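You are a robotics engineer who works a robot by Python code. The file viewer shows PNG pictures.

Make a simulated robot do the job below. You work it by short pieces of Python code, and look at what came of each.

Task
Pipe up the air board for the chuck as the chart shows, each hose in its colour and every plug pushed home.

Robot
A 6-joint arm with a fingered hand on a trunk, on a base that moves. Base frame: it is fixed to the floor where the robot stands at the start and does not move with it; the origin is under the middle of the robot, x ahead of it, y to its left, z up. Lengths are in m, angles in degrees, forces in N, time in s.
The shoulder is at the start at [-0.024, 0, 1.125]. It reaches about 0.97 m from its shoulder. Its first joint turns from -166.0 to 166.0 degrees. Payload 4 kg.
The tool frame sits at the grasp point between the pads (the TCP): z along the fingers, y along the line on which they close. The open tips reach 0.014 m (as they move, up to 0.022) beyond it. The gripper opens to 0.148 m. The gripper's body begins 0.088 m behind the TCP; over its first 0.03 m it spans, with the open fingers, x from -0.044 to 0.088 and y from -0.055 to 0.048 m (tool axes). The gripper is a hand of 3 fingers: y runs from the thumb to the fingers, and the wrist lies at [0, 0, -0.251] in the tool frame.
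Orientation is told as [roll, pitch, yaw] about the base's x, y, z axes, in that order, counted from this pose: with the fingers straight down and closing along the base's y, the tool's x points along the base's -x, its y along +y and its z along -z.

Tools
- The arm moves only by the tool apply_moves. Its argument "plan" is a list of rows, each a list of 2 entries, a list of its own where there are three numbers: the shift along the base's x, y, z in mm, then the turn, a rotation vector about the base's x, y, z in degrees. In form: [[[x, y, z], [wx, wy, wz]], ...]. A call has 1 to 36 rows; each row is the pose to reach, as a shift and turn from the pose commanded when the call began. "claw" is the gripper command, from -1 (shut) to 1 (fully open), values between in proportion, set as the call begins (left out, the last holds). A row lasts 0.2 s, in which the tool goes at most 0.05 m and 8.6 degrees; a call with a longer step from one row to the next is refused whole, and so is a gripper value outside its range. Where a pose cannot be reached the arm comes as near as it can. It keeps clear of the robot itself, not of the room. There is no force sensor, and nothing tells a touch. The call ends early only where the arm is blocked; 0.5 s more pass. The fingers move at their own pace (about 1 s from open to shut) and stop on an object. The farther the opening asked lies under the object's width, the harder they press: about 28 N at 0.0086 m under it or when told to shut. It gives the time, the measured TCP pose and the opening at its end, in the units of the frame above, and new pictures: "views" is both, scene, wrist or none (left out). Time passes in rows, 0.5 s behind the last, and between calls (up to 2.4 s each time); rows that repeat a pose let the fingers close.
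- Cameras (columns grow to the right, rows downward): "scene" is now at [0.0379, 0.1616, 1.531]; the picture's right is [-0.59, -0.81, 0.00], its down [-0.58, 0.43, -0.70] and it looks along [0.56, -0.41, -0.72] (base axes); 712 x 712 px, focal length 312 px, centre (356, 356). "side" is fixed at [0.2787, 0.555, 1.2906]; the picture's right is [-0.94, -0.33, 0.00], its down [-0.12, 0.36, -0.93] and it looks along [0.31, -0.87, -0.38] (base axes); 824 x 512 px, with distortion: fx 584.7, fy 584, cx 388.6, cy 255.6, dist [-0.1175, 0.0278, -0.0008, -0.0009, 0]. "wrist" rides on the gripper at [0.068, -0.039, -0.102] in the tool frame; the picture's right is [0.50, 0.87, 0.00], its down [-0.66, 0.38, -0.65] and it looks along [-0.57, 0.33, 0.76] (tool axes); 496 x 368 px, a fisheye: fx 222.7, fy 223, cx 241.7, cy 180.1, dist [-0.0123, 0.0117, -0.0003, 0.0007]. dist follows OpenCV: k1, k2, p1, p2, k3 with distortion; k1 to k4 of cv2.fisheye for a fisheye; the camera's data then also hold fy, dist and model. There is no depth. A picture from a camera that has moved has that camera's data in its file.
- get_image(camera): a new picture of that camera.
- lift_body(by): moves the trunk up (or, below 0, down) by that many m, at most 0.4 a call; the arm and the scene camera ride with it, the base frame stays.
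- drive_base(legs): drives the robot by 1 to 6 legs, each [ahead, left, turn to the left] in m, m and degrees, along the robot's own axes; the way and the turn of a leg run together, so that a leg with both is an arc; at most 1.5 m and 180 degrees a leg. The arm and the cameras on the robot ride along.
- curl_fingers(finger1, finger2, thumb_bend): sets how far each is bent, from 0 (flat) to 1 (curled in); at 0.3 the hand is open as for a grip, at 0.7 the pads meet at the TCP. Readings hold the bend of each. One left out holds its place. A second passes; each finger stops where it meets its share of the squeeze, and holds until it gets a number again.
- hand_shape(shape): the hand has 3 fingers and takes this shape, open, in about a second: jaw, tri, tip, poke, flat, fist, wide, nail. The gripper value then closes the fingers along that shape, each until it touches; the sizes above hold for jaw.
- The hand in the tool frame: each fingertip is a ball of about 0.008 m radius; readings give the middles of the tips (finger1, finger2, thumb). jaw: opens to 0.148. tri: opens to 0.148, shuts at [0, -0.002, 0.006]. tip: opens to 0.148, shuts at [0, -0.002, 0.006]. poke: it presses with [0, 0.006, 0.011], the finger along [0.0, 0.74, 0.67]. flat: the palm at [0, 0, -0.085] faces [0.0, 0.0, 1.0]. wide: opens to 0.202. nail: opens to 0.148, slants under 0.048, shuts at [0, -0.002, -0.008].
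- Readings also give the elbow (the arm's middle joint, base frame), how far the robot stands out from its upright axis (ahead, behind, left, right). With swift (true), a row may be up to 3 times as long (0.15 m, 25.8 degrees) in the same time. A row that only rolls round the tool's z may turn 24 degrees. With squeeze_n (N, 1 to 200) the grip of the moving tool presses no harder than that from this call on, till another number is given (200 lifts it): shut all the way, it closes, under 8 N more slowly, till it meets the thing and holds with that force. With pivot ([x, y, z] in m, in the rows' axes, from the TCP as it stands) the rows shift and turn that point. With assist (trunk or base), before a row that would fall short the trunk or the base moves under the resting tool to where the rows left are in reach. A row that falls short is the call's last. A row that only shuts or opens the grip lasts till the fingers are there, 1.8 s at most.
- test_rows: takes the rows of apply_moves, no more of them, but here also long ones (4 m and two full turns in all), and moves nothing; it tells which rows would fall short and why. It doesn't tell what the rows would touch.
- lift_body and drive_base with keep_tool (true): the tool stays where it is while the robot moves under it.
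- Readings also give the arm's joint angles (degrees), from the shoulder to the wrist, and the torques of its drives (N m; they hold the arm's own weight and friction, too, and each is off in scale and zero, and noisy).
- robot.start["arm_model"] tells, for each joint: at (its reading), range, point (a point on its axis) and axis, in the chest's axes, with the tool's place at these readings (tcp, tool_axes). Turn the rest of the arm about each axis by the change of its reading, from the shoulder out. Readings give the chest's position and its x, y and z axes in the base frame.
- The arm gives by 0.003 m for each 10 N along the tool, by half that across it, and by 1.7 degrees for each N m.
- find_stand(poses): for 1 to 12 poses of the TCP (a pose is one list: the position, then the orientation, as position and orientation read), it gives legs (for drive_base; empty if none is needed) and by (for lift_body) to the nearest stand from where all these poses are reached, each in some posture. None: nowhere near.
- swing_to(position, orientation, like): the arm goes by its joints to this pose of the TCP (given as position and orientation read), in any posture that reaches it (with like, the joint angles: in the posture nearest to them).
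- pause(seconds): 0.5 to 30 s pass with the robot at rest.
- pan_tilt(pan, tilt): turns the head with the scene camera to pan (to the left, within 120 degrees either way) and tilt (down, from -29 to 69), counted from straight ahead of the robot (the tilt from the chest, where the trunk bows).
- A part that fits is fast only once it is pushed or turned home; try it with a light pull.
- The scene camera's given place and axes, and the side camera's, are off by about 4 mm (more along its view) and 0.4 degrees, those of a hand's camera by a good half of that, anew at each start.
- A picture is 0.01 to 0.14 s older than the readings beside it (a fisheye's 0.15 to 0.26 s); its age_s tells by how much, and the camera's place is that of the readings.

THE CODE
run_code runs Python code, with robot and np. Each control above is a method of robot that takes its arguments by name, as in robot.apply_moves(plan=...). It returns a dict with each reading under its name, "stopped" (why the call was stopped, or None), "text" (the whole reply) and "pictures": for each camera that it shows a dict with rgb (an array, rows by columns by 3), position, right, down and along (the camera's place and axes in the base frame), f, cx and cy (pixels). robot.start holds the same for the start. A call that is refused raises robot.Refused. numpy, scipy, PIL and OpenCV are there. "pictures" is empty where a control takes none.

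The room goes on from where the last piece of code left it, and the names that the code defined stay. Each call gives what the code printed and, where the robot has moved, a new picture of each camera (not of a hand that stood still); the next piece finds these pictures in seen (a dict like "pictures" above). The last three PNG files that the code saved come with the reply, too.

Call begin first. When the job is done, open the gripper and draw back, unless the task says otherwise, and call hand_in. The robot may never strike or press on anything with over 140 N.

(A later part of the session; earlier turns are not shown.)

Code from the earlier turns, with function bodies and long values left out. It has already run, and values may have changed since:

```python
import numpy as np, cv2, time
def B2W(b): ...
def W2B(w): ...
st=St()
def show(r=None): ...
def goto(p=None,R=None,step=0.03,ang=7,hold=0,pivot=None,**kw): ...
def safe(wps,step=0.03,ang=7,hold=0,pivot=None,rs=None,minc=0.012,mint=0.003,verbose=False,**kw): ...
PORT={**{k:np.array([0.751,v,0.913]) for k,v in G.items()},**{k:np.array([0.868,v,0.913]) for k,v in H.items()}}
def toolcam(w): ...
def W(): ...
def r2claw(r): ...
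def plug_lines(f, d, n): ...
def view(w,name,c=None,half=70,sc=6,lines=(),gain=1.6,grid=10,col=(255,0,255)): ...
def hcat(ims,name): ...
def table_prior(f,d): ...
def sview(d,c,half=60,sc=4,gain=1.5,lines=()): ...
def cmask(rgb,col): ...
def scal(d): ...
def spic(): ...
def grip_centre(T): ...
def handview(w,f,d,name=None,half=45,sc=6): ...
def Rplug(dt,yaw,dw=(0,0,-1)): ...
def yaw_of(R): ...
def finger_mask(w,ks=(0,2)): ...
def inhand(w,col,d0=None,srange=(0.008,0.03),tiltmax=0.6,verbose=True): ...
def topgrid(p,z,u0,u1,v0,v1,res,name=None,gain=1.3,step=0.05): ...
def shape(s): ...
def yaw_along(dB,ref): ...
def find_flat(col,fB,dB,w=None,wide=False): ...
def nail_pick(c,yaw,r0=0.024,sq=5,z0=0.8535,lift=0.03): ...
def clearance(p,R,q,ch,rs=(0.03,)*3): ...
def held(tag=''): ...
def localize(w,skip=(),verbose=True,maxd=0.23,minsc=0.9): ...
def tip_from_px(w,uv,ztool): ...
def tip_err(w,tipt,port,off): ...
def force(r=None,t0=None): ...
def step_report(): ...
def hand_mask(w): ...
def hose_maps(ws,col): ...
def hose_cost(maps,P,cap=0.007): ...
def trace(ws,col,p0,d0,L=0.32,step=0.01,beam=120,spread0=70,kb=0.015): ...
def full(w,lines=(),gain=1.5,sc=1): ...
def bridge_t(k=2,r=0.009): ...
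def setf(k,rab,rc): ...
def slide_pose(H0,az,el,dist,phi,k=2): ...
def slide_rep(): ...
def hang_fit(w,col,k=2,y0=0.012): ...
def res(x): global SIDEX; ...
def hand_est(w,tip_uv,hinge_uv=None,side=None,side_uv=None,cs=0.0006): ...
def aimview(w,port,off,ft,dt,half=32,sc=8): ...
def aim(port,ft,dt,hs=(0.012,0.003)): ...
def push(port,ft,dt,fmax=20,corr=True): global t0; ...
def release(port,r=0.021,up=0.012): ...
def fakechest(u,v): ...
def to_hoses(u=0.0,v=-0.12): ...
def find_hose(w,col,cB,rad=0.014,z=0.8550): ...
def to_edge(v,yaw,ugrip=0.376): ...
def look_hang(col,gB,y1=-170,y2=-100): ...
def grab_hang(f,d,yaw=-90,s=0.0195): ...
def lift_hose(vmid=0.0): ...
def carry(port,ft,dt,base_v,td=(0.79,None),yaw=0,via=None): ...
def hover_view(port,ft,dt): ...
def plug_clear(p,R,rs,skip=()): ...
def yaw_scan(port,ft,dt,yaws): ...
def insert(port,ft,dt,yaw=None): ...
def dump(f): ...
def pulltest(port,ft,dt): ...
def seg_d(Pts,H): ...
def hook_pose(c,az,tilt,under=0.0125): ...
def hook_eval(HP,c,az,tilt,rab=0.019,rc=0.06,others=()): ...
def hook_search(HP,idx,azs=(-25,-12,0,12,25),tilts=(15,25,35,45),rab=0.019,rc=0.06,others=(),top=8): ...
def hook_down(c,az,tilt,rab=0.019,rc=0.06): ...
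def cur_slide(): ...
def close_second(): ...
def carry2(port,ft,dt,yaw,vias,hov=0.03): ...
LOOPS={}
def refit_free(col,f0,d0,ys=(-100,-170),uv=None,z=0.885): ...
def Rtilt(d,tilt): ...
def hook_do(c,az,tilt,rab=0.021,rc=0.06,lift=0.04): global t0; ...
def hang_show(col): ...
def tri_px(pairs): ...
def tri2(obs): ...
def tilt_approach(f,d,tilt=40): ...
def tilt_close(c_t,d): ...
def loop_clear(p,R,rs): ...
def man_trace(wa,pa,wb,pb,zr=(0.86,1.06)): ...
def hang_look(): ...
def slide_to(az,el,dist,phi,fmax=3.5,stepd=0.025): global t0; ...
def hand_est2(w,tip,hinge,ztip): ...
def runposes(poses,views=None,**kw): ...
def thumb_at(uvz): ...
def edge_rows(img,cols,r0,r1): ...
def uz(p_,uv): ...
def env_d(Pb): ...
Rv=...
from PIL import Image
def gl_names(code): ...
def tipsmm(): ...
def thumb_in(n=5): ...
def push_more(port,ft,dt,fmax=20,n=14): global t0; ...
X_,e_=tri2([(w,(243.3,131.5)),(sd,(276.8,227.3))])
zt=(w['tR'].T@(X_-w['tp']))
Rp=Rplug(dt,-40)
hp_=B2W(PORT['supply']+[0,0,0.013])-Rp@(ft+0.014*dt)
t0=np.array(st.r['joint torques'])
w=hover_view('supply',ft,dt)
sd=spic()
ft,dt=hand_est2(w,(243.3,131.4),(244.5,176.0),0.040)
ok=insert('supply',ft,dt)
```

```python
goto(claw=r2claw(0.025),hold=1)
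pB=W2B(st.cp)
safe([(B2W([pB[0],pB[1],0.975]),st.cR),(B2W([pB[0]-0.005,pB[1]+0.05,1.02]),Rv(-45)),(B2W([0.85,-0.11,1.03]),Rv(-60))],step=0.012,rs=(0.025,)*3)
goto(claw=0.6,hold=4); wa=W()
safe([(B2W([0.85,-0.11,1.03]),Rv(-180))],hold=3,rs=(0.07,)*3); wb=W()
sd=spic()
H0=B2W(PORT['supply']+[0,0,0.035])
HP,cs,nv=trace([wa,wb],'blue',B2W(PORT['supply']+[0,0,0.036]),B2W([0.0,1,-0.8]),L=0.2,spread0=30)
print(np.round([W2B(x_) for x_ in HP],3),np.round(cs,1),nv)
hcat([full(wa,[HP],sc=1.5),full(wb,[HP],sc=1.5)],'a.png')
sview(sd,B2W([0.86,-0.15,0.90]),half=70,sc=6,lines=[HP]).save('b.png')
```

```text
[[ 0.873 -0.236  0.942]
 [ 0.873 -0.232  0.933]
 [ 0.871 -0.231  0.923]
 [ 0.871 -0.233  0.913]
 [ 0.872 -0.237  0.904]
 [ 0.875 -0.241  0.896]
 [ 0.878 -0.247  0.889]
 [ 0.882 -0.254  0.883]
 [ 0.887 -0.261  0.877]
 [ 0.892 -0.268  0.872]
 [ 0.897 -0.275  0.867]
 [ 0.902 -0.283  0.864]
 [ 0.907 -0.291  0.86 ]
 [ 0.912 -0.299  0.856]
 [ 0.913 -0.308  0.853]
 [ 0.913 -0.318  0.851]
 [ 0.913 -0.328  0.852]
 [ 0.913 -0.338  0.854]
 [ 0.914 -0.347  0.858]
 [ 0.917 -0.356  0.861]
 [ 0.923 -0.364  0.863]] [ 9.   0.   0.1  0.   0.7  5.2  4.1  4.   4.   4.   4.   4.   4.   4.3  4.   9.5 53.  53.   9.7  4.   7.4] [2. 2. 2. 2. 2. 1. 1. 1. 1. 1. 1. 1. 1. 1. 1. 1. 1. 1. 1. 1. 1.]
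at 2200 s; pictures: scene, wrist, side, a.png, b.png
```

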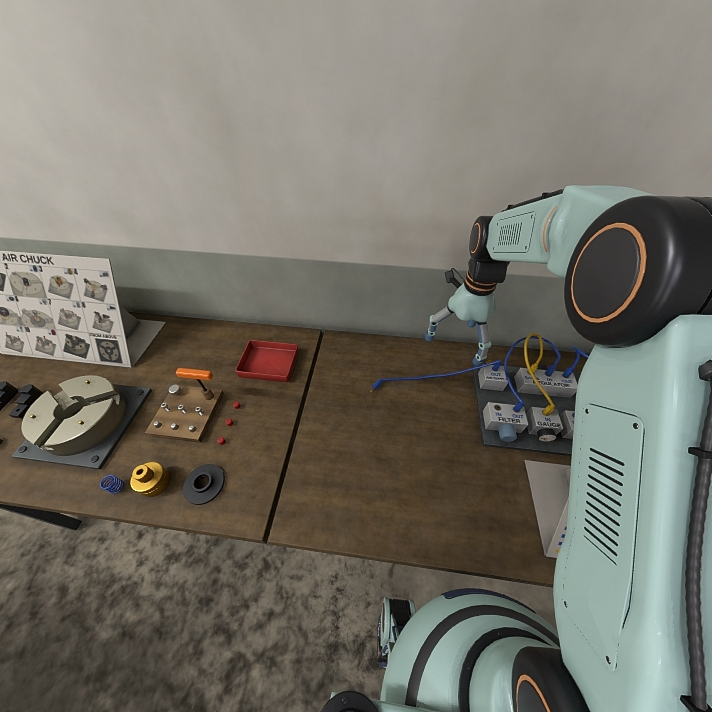

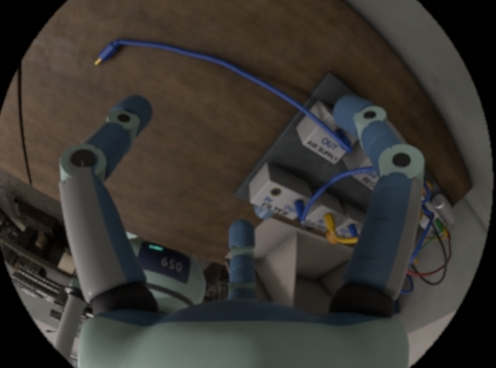

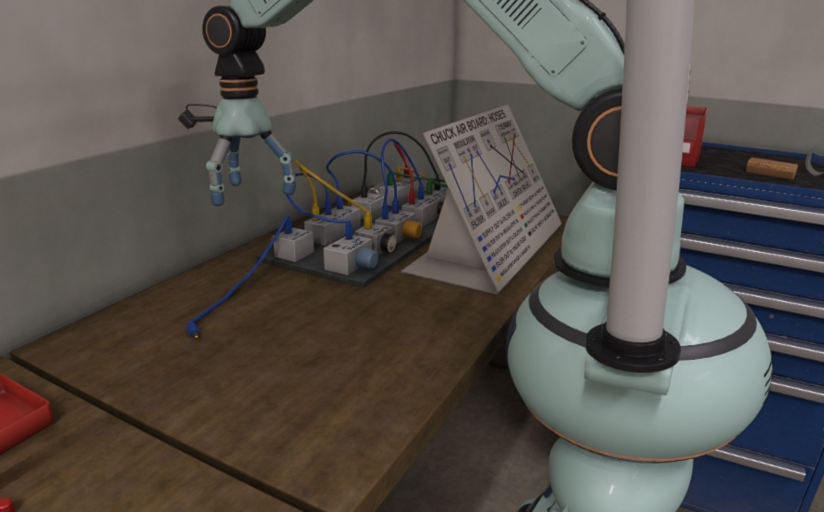

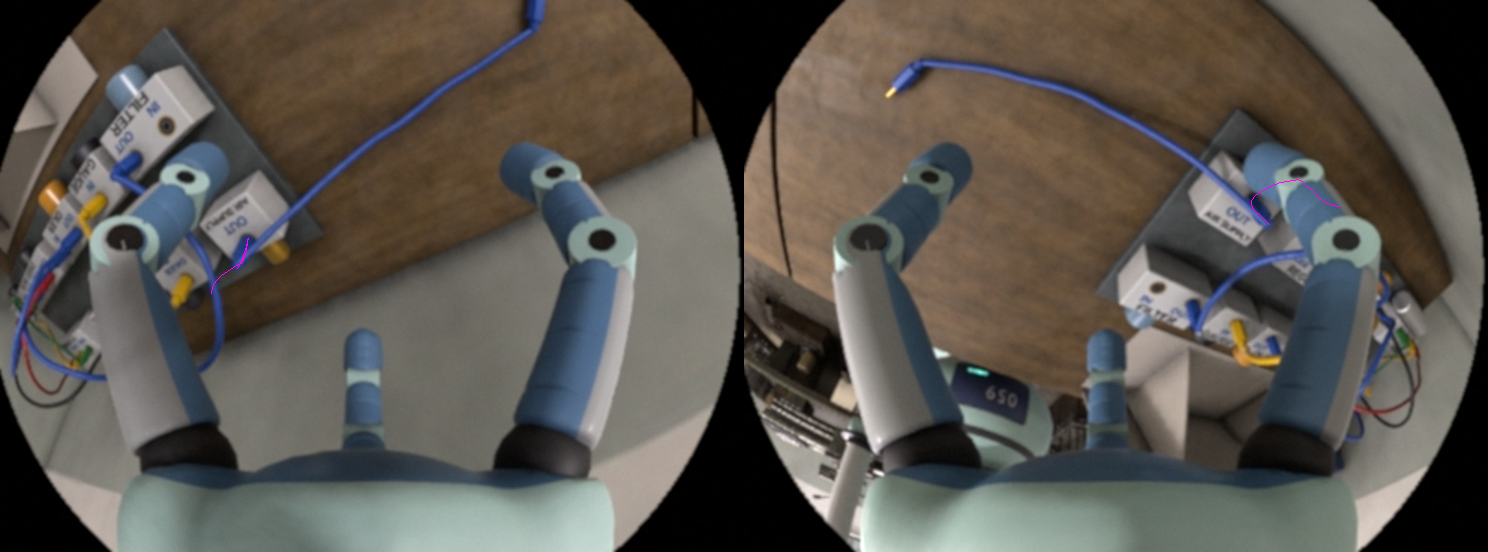

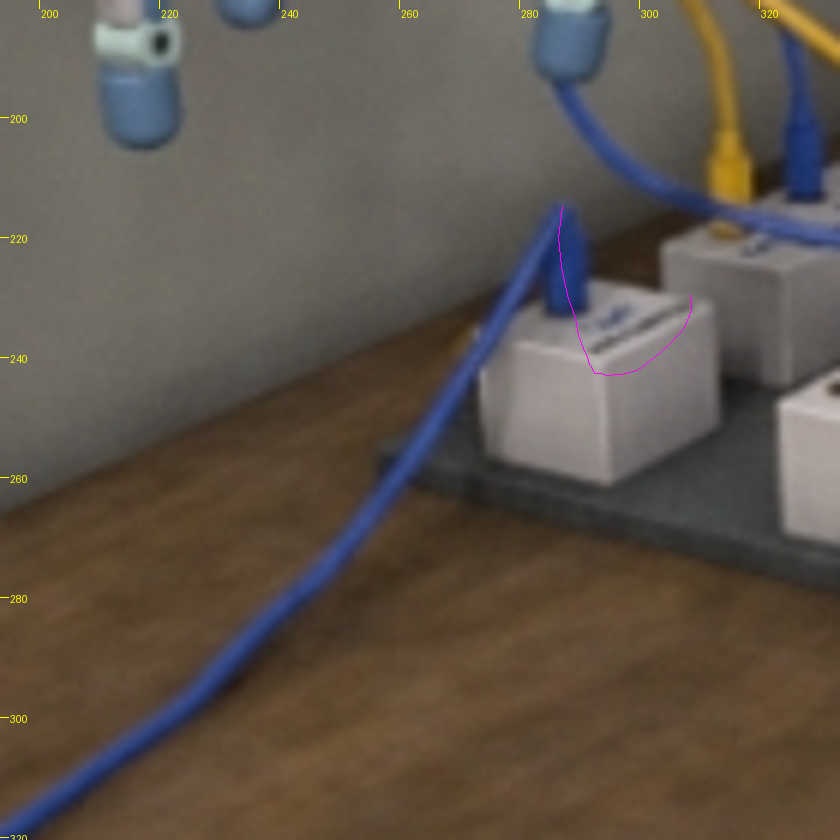

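```python
pa_=[(170,164.5),(180,153.5),(190,144),(200,135.3),(210,126.5),(220,118),(230,109),(240,100.5),(266.7,82.7),(293,61),(327,40),(355,20)]
HPa=man_trace(wa,pa_,wb,[(349,149),(331,131),(304,111),(277,92),(251,77),(224,64),(191,54),(157,46),(119,42)],zr=(0.85,0.95))
HP=np.vstack([H0,HPa])
for i in (2,3,4,5,6):
    dB=W2B(HP[i+1]-HP[i-1]); az_=np.degrees(np.arctan2(dB[1],dB[0]))
    for tl in (5,15,25):
        print(i,np.round(W2B(HP[i]),3),round(az_),tl,{k_:round(float(v_),4) for k_,v_ in hook_eval(HP,HP[i],az_,tl,0.021,0.05,others=[LOOPS['blueD'],LOOPS['yellow2']]).items()})
```

```text
[ 0.8726 -0.2199  0.9265] 0.02
[ 0.8716 -0.2063  0.915 ] 0.09
[ 0.8704 -0.1915  0.9075] 0.03
[ 0.8698 -0.1773  0.9005] 0.09
[ 0.8688 -0.1629  0.8935] 0.05
[ 0.8682 -0.1489  0.886 ] 0.08
[ 0.8667 -0.1342  0.8785] 0.09
[ 0.8652 -0.1193  0.872 ] 0.04
[ 0.8625 -0.0804  0.8655] 0.07
[ 0.854  -0.0385  0.8575] 0.03
[0.8453 0.0116 0.862 ] 0.07
[0.834  0.0577 0.8615] 0.28
2 [ 0.872 -0.206  0.915] 94 5 {'blk': -0.0123, 'chart': 0.2144, 'plug': 0.0127, 'hose': 0.0063, 'oth': -0.0006}
2 [ 0.872 -0.206  0.915] 94 15 {'blk': -0.0134, 'chart': 0.2121, 'plug': 0.0119, 'hose': 0.0076, 'oth': -0.0063}
2 [ 0.872 -0.206  0.915] 94 25 {'blk': -0.0143, 'chart': 0.2141, 'plug': 0.0111, 'hose': 0.0076, 'oth': -0.0215}
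3 [ 0.87  -0.192  0.907] 94 5 {'blk': -0.0126, 'chart': 0.2154, 'plug': 0.025, 'hose': 0.0065, 'oth': 0.0163}
3 [ 0.87  -0.192  0.907] 94 15 {'blk': -0.0135, 'chart': 0.2102, 'plug': 0.0219, 'hose': 0.0073, 'oth': 0.0029}
3 [ 0.87  -0.192  0.907] 94 25 {'blk': -0.014, 'chart': 0.2112, 'plug': 0.0182, 'hose': 0.0074, 'oth': -0.0215}
4 [ 0.87  -0.177  0.9  ] 93 5 {'blk': -0.0032, 'chart': 0.2179, 'plug': 0.036, 'hose': 0.0065, 'oth': 0.0288}
4 [ 0.87  -0.177  0.9  ] 93 15 {'blk': -0.0051, 'chart': 0.2102, 'plug': 0.0277, 'hose': 0.0073, 'oth': 0.0125}
4 [ 0.87  -0.177  0.9  ] 93 25 {'blk': -0.0083, 'chart': 0.2098, 'plug': 0.0205, 'hose': 0.0074, 'oth': -0.0108}
5 [ 0.869 -0.163  0.893] 93 5 {'blk': 0.0078, 'chart': 0.2211, 'plug': 0.0466, 'hose': 0.0043, 'oth': 0.043}
5 [ 0.869 -0.163  0.893] 93 15 {'blk': 0.0034, 'chart': 0.2114, 'plug': 0.0369, 'hose': 0.0073, 'oth': 0.0206}
5 [ 0.869 -0.163  0.893] 93 25 {'blk': -0.0022, 'chart': 0.2091, 'plug': 0.023, 'hose': 0.0074, 'oth': -0.0085}
6 [ 0.868 -0.149  0.886] 94 5 {'blk': 0.015, 'chart': 0.2257, 'plug': 0.0577, 'hose': -0.0008, 'oth': 0.0544}
6 [ 0.868 -0.149  0.886] 94 15 {'blk': 0.0116, 'chart': 0.2148, 'plug': 0.041, 'hose': 0.0073, 'oth': 0.0279}
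6 [ 0.868 -0.149  0.886] 94 25 {'blk': 0.0053, 'chart': 0.2114, 'plug': 0.0223, 'hose': 0.0074, 'oth': -0.0033}
at 2200 s; pictures: none, as the robot has not moved
```

```python
hook_do(HP[6],94,13,rab=0.021,rc=0.05,lift=0.04); print(cur_slide())
im0=Image.open('a.png').copy()
setf(2,None,0.042)
ok=slide_to(95,8,0.12,18,fmax=4,stepd=0.018)
if ok: ok=slide_to(98,20,0.18,32,fmax=4,stepd=0.018)
show(); im0.save('a.png')
```

```text
[-0.0045 -0.0703  0.3625]
[ 0.069  -0.3968 -0.2486] [[7.2, 3.2, 5.4], [-7.7, 3.2, 5.4], [0.5, -50.1, 6.0]]
(np.float64(93.32855078085805), np.float64(-17.520662010200045), np.float64(0.09196994251570964))
d 0.106 dF [ 0.2 -0.5 -0.6] | d 0.118 dF [ 0.1 -1.1 -0.4] | 
d 0.135 dF [0.1 0.1 0.2] | d 0.148 dF [ 0.4 -0.6 -0.6] | d 0.164 dF [0.3 0.6 0. ] | d 0.181 dF [-0.4  0.2 -0.2] | 
t 2217.2 B [ 0.8517 -0.0676  1.0121] ori [-31.9, 0.3, 178.0] open 0.033 bend [0.7, 0.7, 0.51] q [4.2, 42.8, 0.0, 79.1, 34.7, 66.0, 59.5] stop None
at 2217 s; pictures: scene, wrist, side, a.png
```

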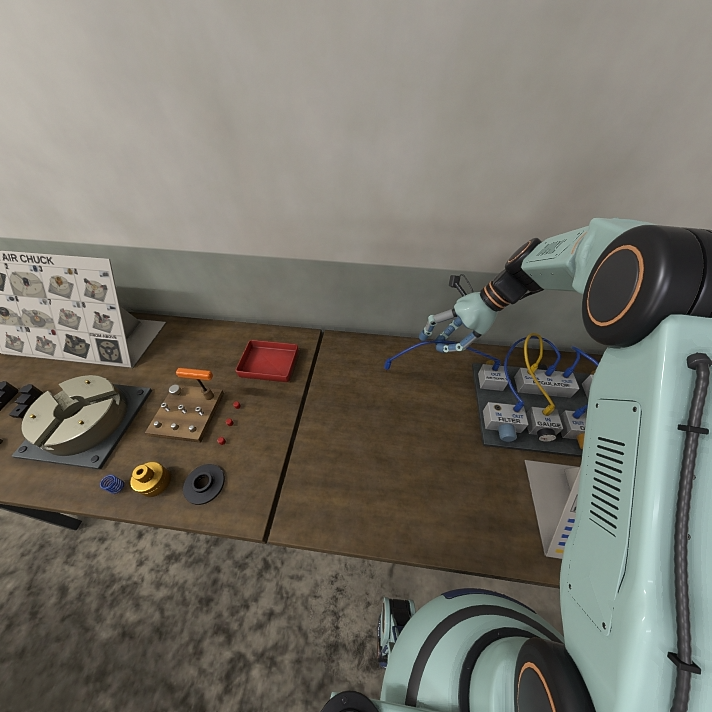

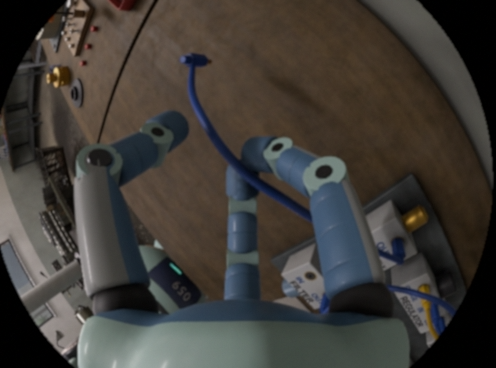

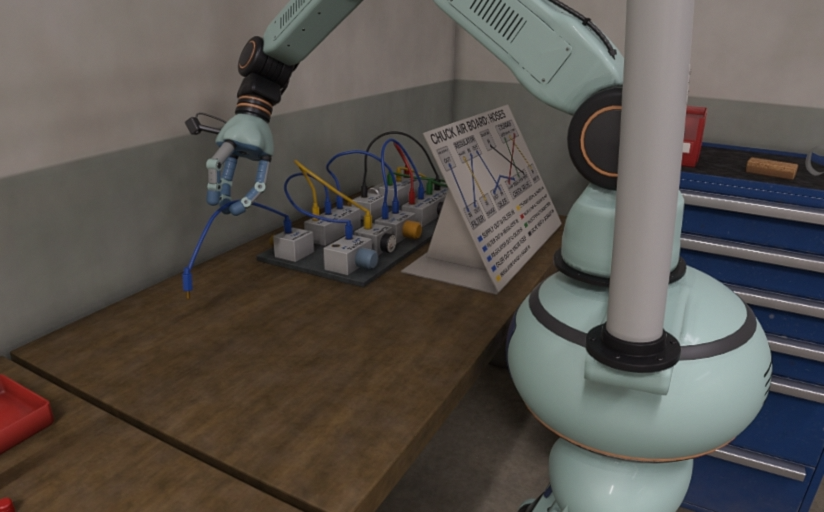

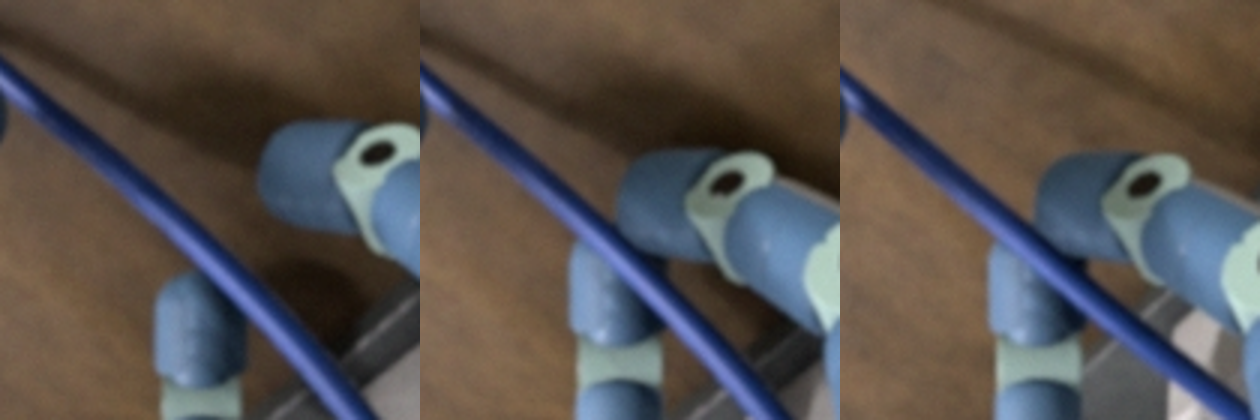

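```python
ok=slide_to(102,26,0.24,35,fmax=4,stepd=0.018)
if ok:
    setf(2,None,0.04)
    ok=slide_to(106,28,0.278,15,fmax=4,stepd=0.018)
if ok: ok=slide_to(106,29,0.292,15,fmax=4.5)
if ok: ok=slide_to(106,30,0.297,0,fmax=4.5)
goto(hold=4)
w=hang_look(); show(); print(cur_slide(),tipsmm())
```

```text
d 0.194 dF [-0.3 -0.7  0.9] | d 0.210 dF [ 0.4 -0.  -0.1] | d 0.224 dF [ 0.1  0.4 -0.9] | d 0.241 dF [-0.4 -0.5  0.7] | 
d 0.252 dF [-0.2  0.4  0.2] | d 0.263 dF [ 0.1 -1.6 -0.5] | d 0.276 dF [-0.7 -0.1  0.7] | 
d 0.292 dF [-0.5  1.5  1.3] | 
d 0.294 dF [-0.8  1.1  0.3] | d 0.296 dF [-0.6  0.2  1.7] | 
t 2230.7 B [0.8013 0.0142 1.0953] ori [-0.3, 0.2, -174.1] open 0.0303 bend [0.7, 0.7, 0.52] q [-18.0, 28.1, 0.0, 84.3, -1.1, 63.6, 92.1] stop None
(np.float64(106.0), np.float64(29.99999999999997), np.float64(0.29699999999999993)) [[7.0, 3.2, 4.8], [-7.3, 3.2, 5.4], [0.1, -40.0, 6.1]]
at 2231 s; pictures: scene, wrist, side, a.png
```

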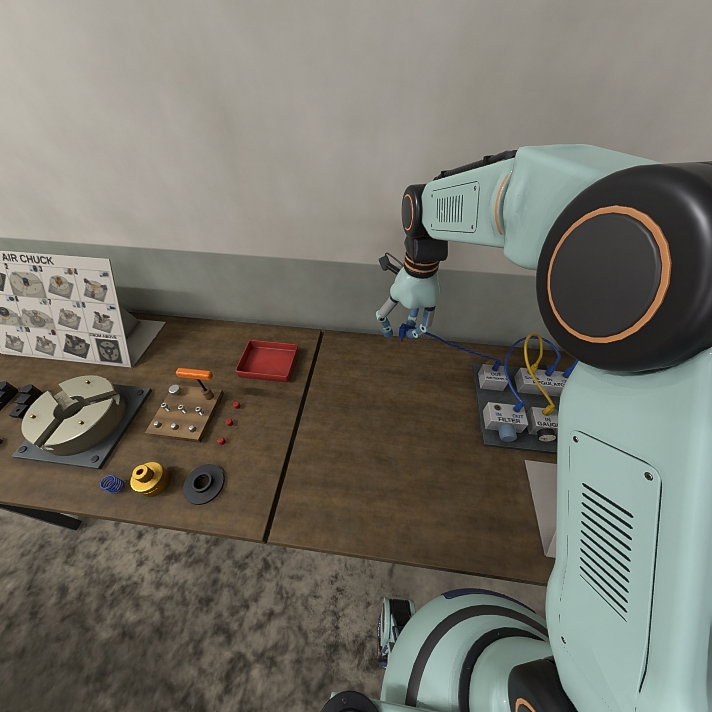

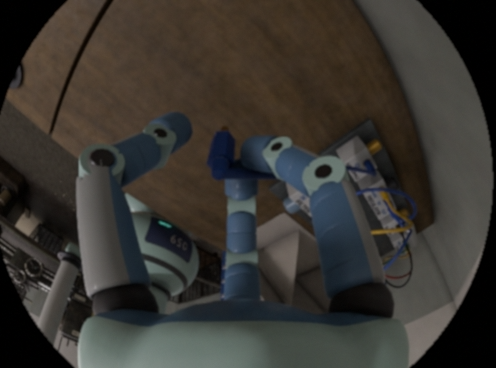

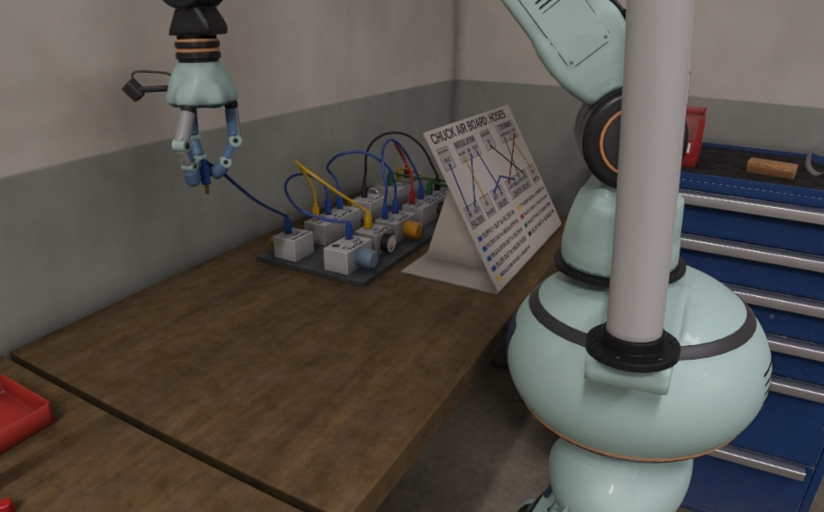

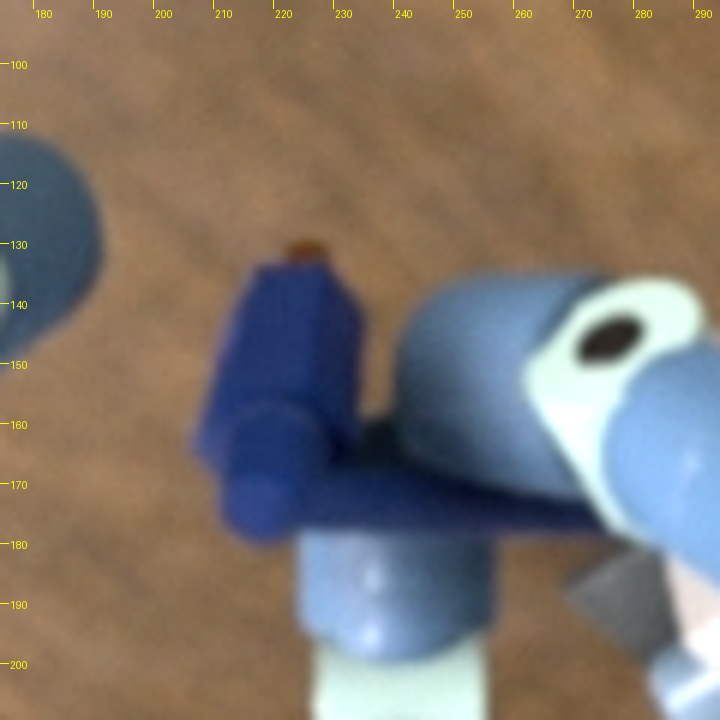

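```python
ok=slide_to(106,30,0.3022,0,fmax=4.5)
goto(hold=5)
w=hang_look(); im0=Image.open('a.png').copy()
thumb_in()
w=hang_look(); sd=spic()
hcat([im0.resize((540,540)),Image.open('a.png').copy(),sview(sd,st.p+[0,0,-0.01],half=22,sc=14,gain=2.0)],'a.png'); show()
```

```text
d 0.302 dF [-0.3 -0.2  0.7] | 
[[7.0, 3.2, 4.8], [-7.3, 3.2, 5.4], [0.5, -34.0, 9.7]]
[[6.7, 4.5, 5.7], [-5.4, 4.0, 4.7], [0.1, -21.9, 9.4]]
t 2238.2 B [0.7996 0.0188 1.0984] ori [-0.3, 0.2, -174.1] open 0.0118 bend [0.71, 0.71, 0.66] q [-18.6, 28.0, 0.0, 84.1, -1.1, 63.9, 92.7] stop None
at 2238 s; pictures: scene, wrist, side, a.png
```

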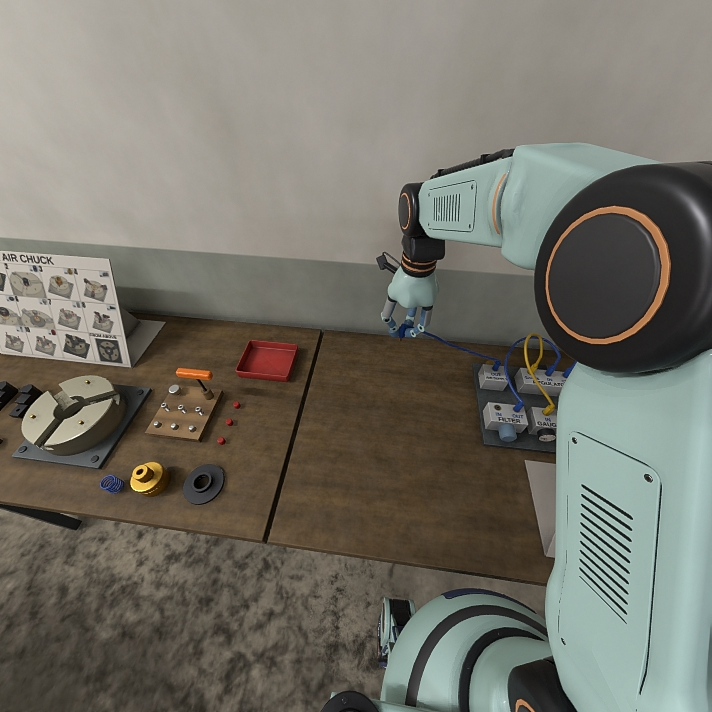

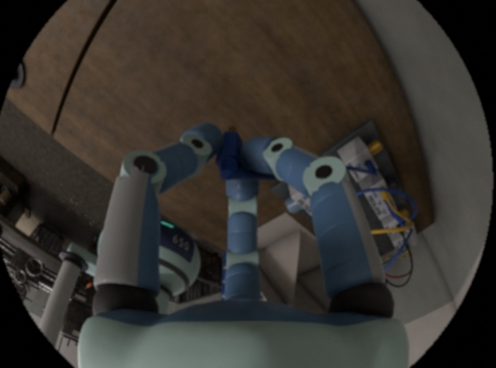

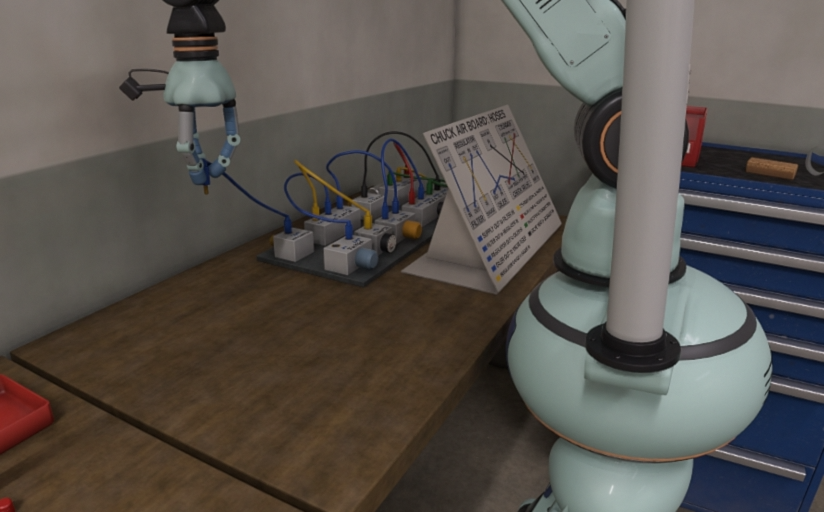

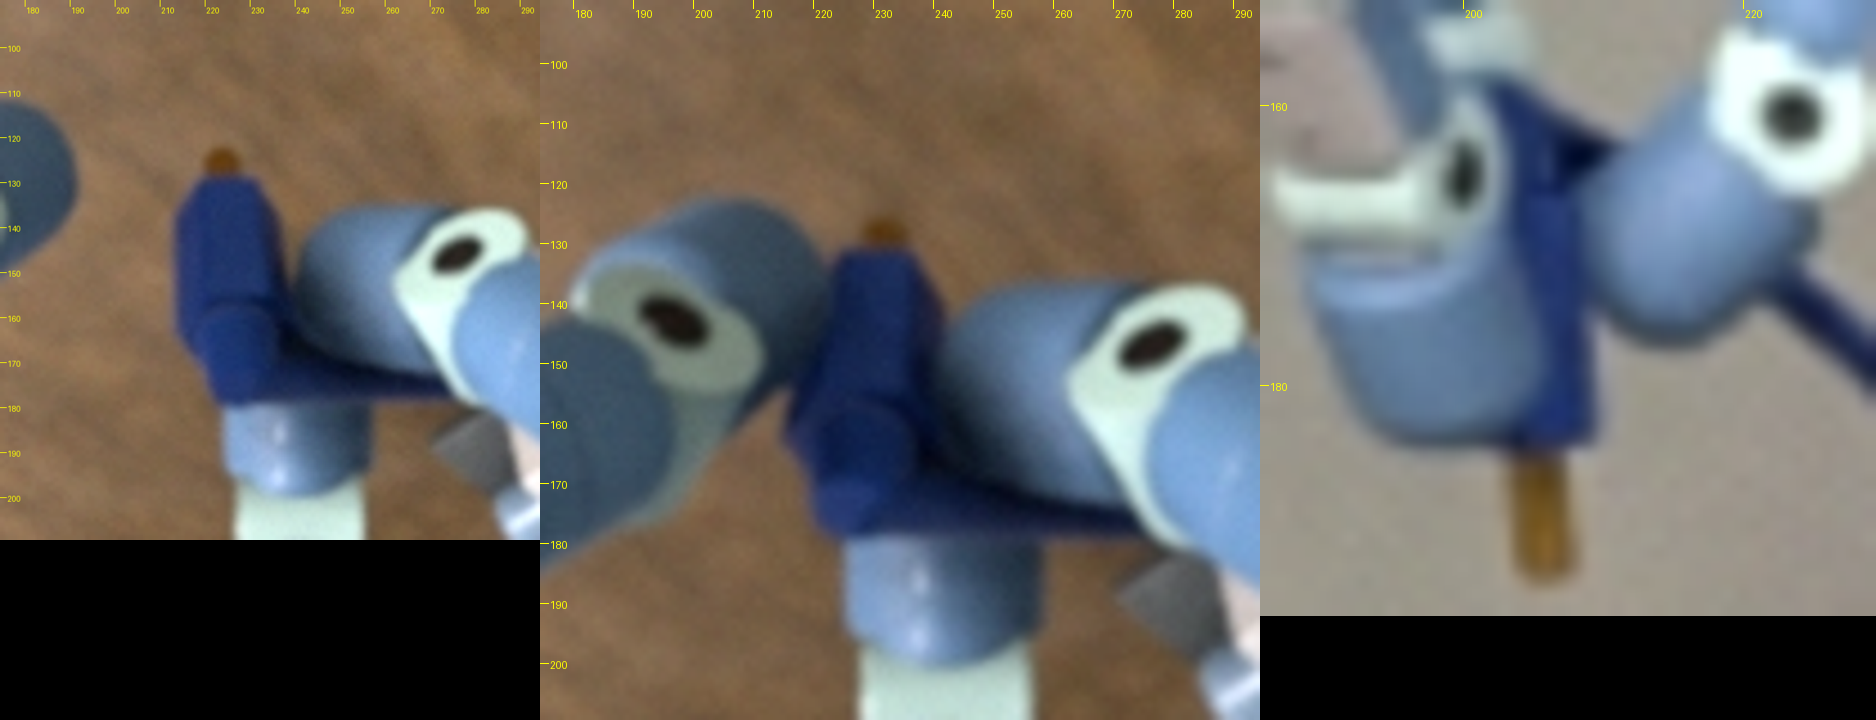

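```python
goto(claw=-1,squeeze_n=22,hold=4); print(tipsmm())
az_,el_,d_=cur_slide(); p_,R_=slide_pose(H0,az_,el_,d_-0.02,0); goto(p_,R_,step=0.006,hold=2); held(); print(tipsmm())
w=W(); sd=spic()
hcat([view(toolcam(w),None,c=(240,150),half=45,sc=8,gain=2.0,grid=5),sview(sd,st.p+[0,0,-0.01],half=22,sc=16,gain=2.0)],'a.png'); show()
```

```text
[[3.8, 5.8, 3.8], [-4.6, 5.5, 4.2], [-0.1, -17.0, 8.2]]
held  c [ 0.  -5.3  5.4] rad 11.8 open 0.0054
[[3.8, 5.8, 3.8], [-4.6, 5.5, 4.2], [-0.1, -17.0, 8.2]]
t 2241.4 B [0.8055 0.0021 1.0878] ori [-0.3, 0.2, -174.1] open 0.0054 bend [0.71, 0.71, 0.67] q [-16.7, 28.6, 0.0, 84.9, -1.0, 62.5, 90.7] stop None
at 2241 s; pictures: scene, wrist, side, a.png
```

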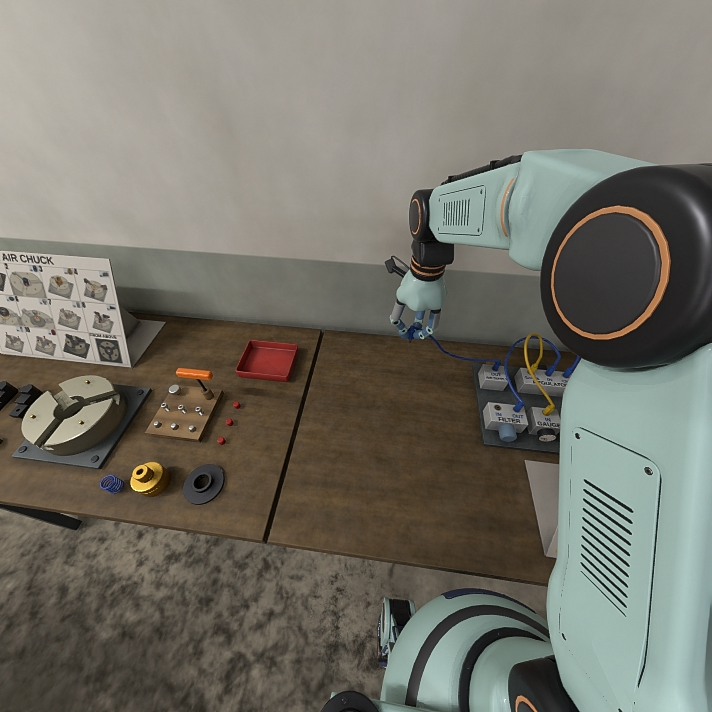

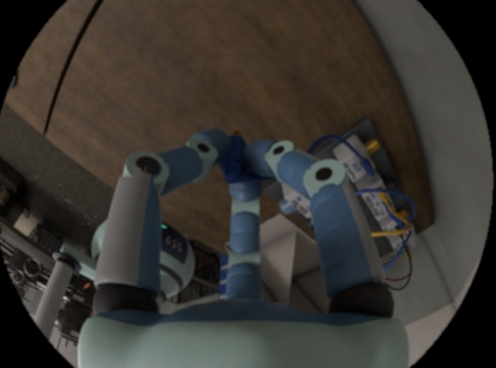

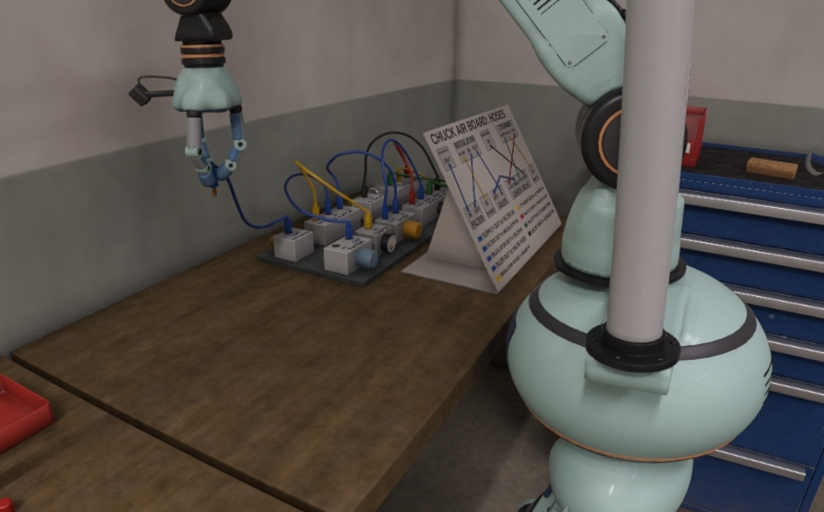

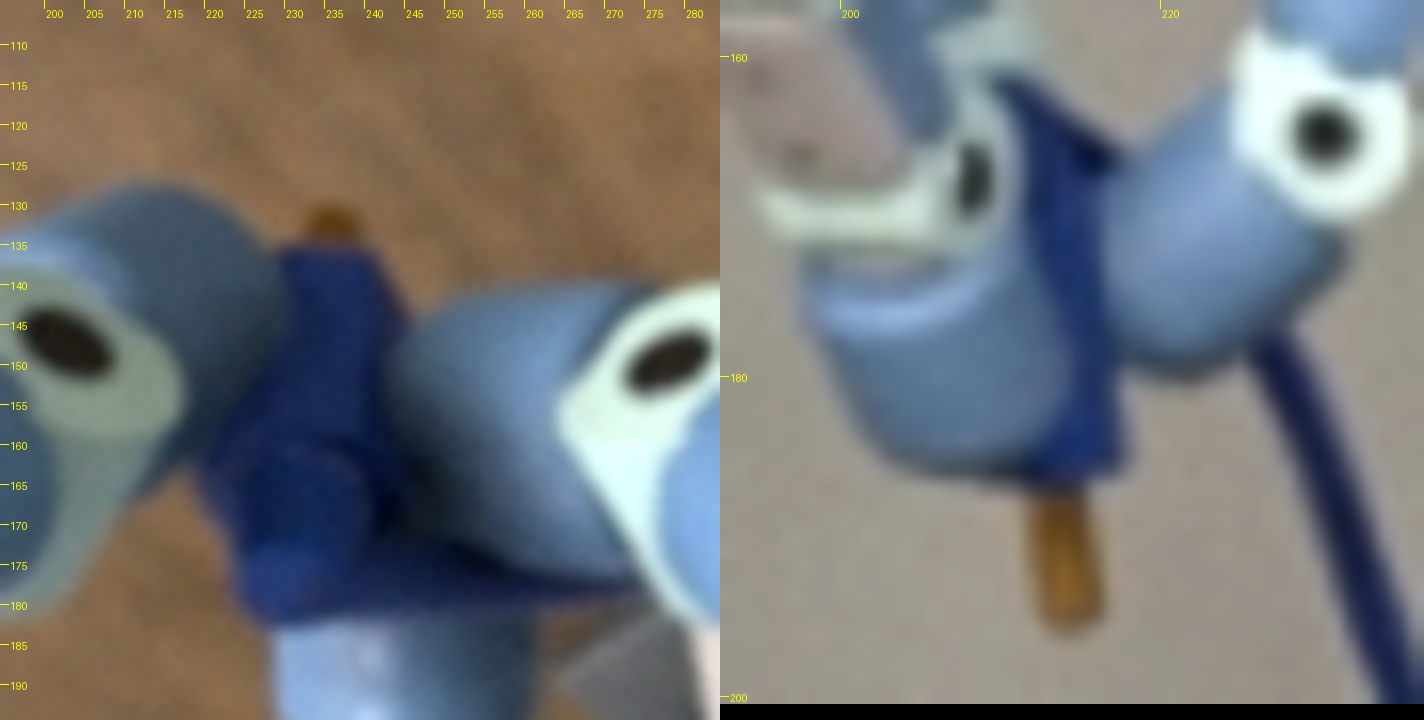

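```python
X_,e_=tri2([(w,(236.0,133.7)),(sd,(214.5,195.3))]); zt=(w['tR'].T@(X_-w['tp'])); print(e_, zt*1000)
ft,dt=hand_est2(w,(236.0,133.7),(229.5,177.0),float(np.clip(zt[2],0.034,0.039)))
yaw_scan('filt_in',ft,dt,[-70,-60,-50,-45,-40])
carry2('filt_in',ft,dt,-48,[(0.77,-0.02,1.02,-150),(0.735,-0.07,0.99,-120),(0.72,-0.14,0.985,-85),(0.735,-0.20,0.975,-55)],hov=0.016)
w=hover_view('filt_in',ft,dt)
sd=spic()
hcat([Image.open('a.png').copy(),sview(sd,st.p,half=26,sc=14,gain=2.0)],'a.png'); show(); print(tipsmm())
```

```text
[[-0.0, -0.0], [0.0, 0.0]] [ 0.6125 -5.1469 32.9557]
tip [ 0.1 -4.9 34. ] d [-0.016  0.065  0.998]
plug clearance by yaw -70:23/23 -60:21/21 -50:17/17 -45:15/14 -40:12/12
max dist 0.28131831256646805
held  c [ 0.  -5.3  5.4] rad 11.8 open 0.0053
loc ['filt_in'] [[-0.2, 0.9]] -> [-0.18  0.92]
t 2247.1 B [ 0.759  -0.2196  0.9564] ori [-3.7, 1.3, -58.2] open 0.0053 bend [0.71, 0.71, 0.67] q [6.5, 32.9, 0.0, 102.5, -2.3, 44.1, -47.1] stop None
[[3.8, 5.8, 3.8], [-4.6, 5.5, 4.2], [-0.1, -17.0, 8.2]]
at 2247 s; pictures: scene, wrist, side, a.png
```

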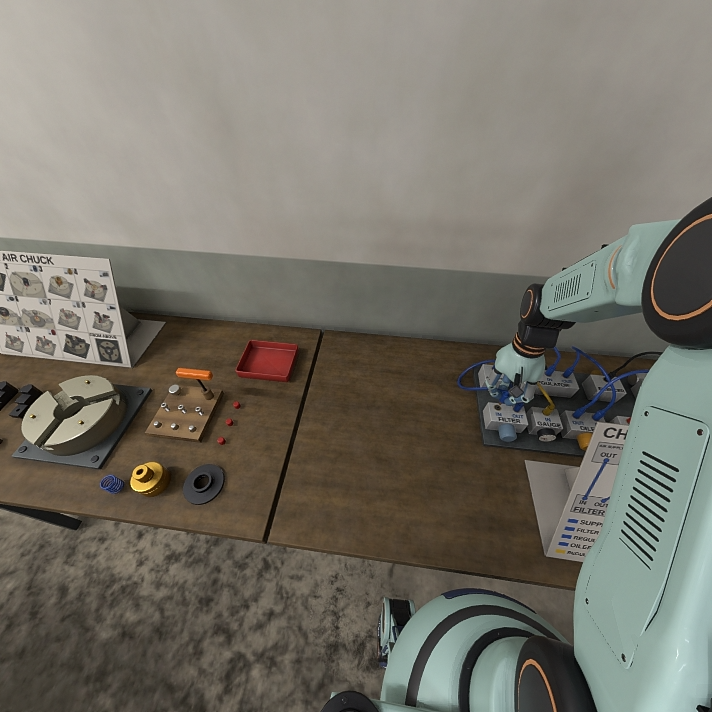

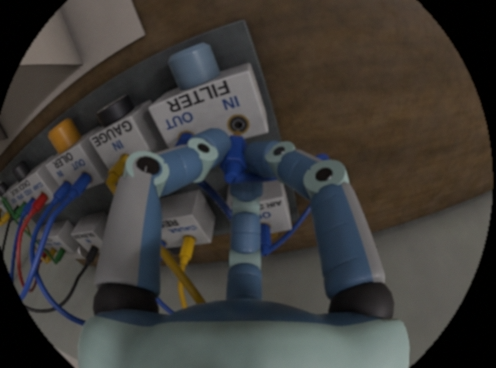

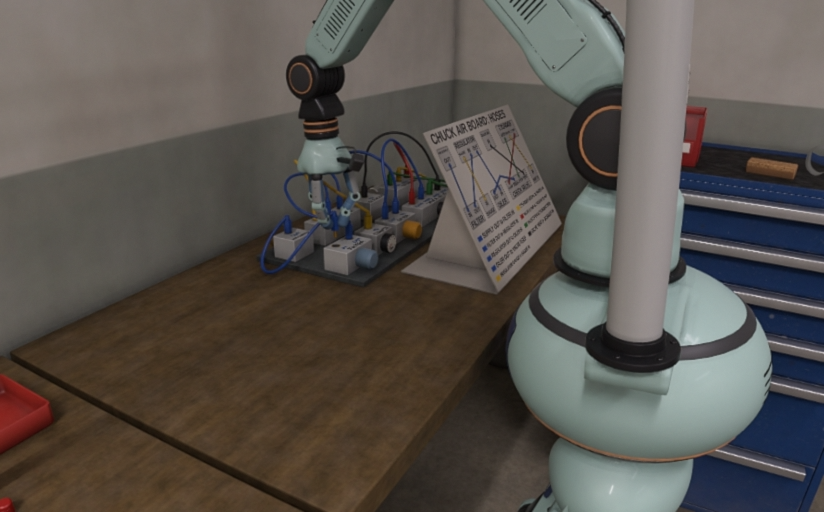

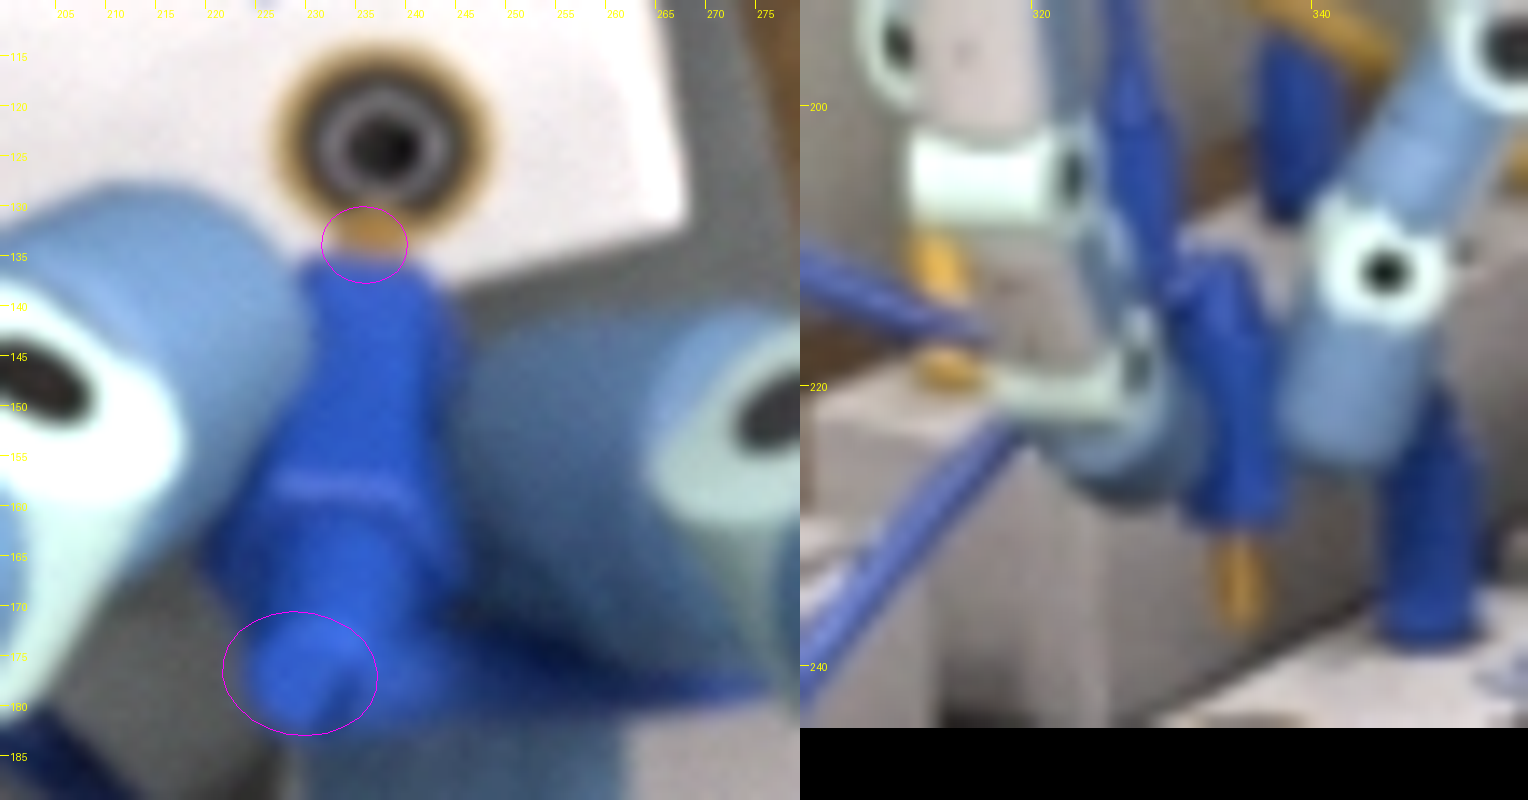

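```python
ok=insert('filt_in',ft,dt)
print(ok)
```

```text
loc ['filt_in'] [[-0.2, 0.9]] -> [-0.15  0.86]
err [-0.1 -0.2 16.5]
loc ['filt_in'] [[-0.3, 1.4]] -> [-0.31  1.39]
err [ 0.9  0.1 12.1]
no ports seen
err [-0.4 -0.5  3.6]
push depth:F 0.6:-1(0,-0) 1.9:0(-1,-1) 3.8:3(-1,-1) 4.1:5(-1,-1) 7.5:4(-2,-1) 8.0:8(-3,-1) 8.8:10(-4,-1) 9.6:13(-4,-1) 9.9:16(-4,-1) 13.1:12(-4,-1) 13.8:15(-4,-1) 14.2:20(-4,-1)
held  c [ 1.8 -5.6  5.4] rad 11.7 open 0.0057
pull depth:F 13.6:-2 13.4:-3 12.5:-8 14.7:11 14.4:2 HOLDS
True
at 2262 s; pictures: scene, wrist, side, a.png
```

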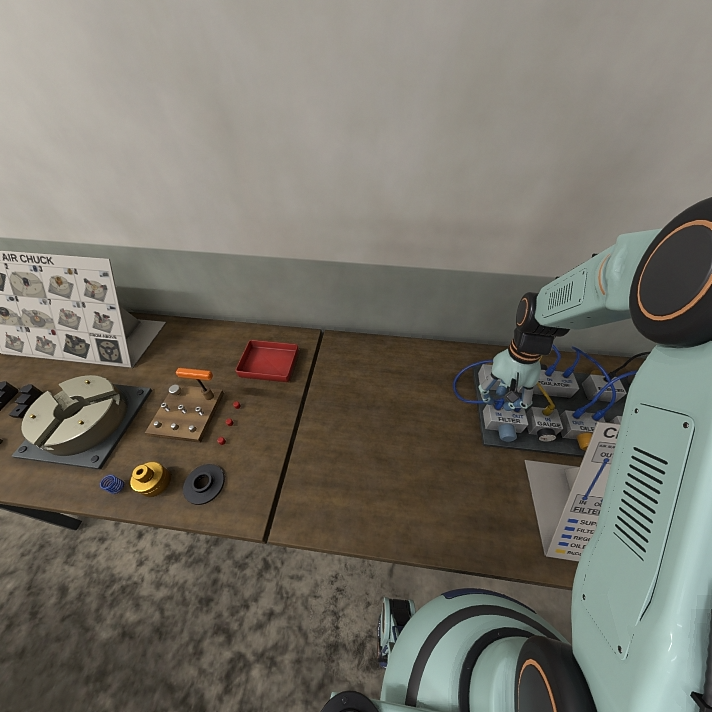

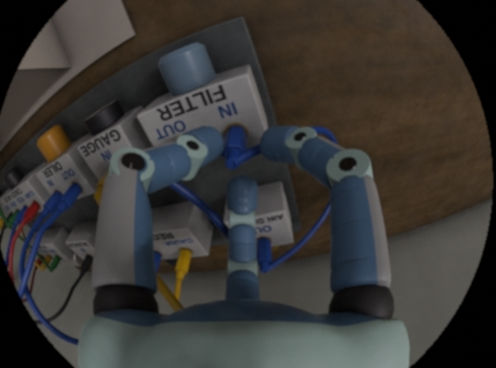

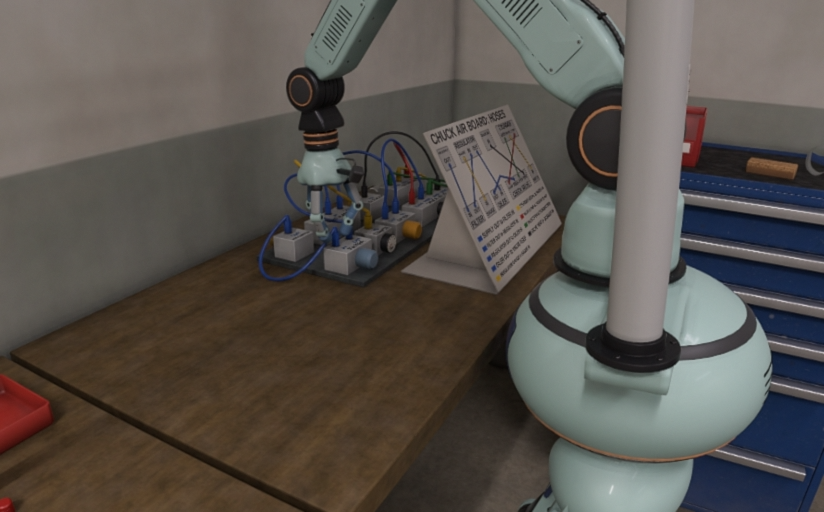

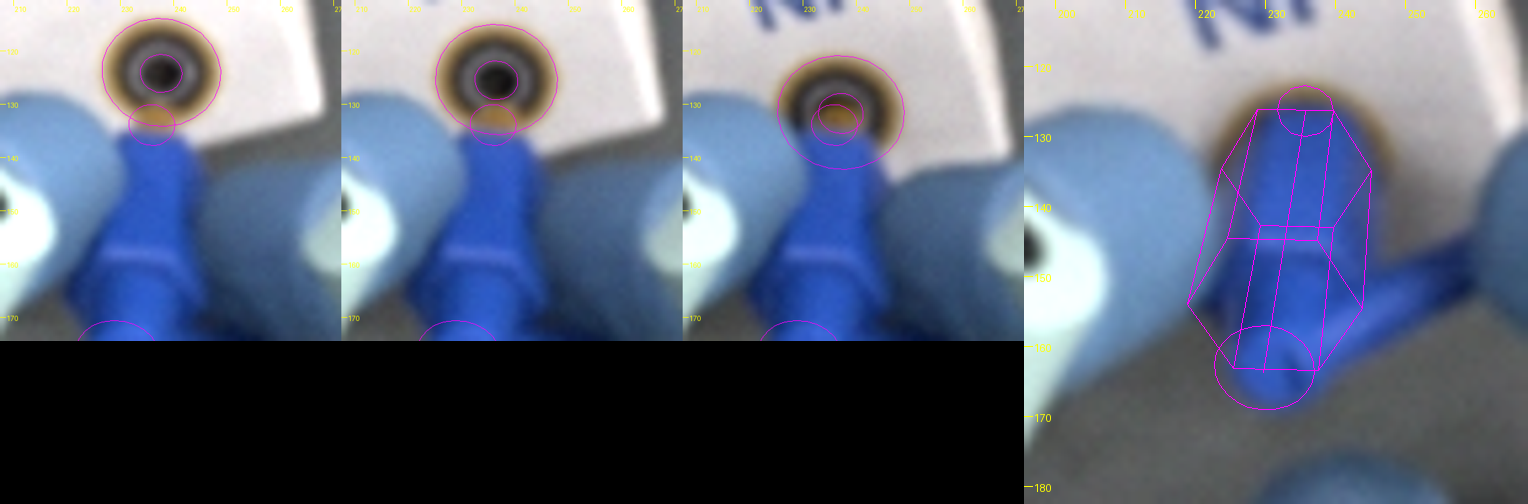

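```python
print(W2B(st.p), st.R)
import inspect
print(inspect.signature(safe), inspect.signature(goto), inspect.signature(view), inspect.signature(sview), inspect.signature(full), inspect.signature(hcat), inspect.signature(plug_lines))
p=st.p.copy()
r=safe([(p+np.array([0,0,0.035]),st.R)],step=0.008,hold=2)
print(W2B(st.p))
```

```text
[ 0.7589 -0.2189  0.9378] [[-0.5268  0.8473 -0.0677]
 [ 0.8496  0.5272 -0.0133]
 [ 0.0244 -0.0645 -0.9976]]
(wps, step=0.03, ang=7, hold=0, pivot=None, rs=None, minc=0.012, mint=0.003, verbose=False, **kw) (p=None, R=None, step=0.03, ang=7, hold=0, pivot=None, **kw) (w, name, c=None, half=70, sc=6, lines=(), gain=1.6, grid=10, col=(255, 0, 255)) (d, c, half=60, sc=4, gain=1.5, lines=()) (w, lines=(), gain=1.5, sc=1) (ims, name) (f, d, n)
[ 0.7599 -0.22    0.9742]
at 2263 s; pictures: scene, wrist, side
```

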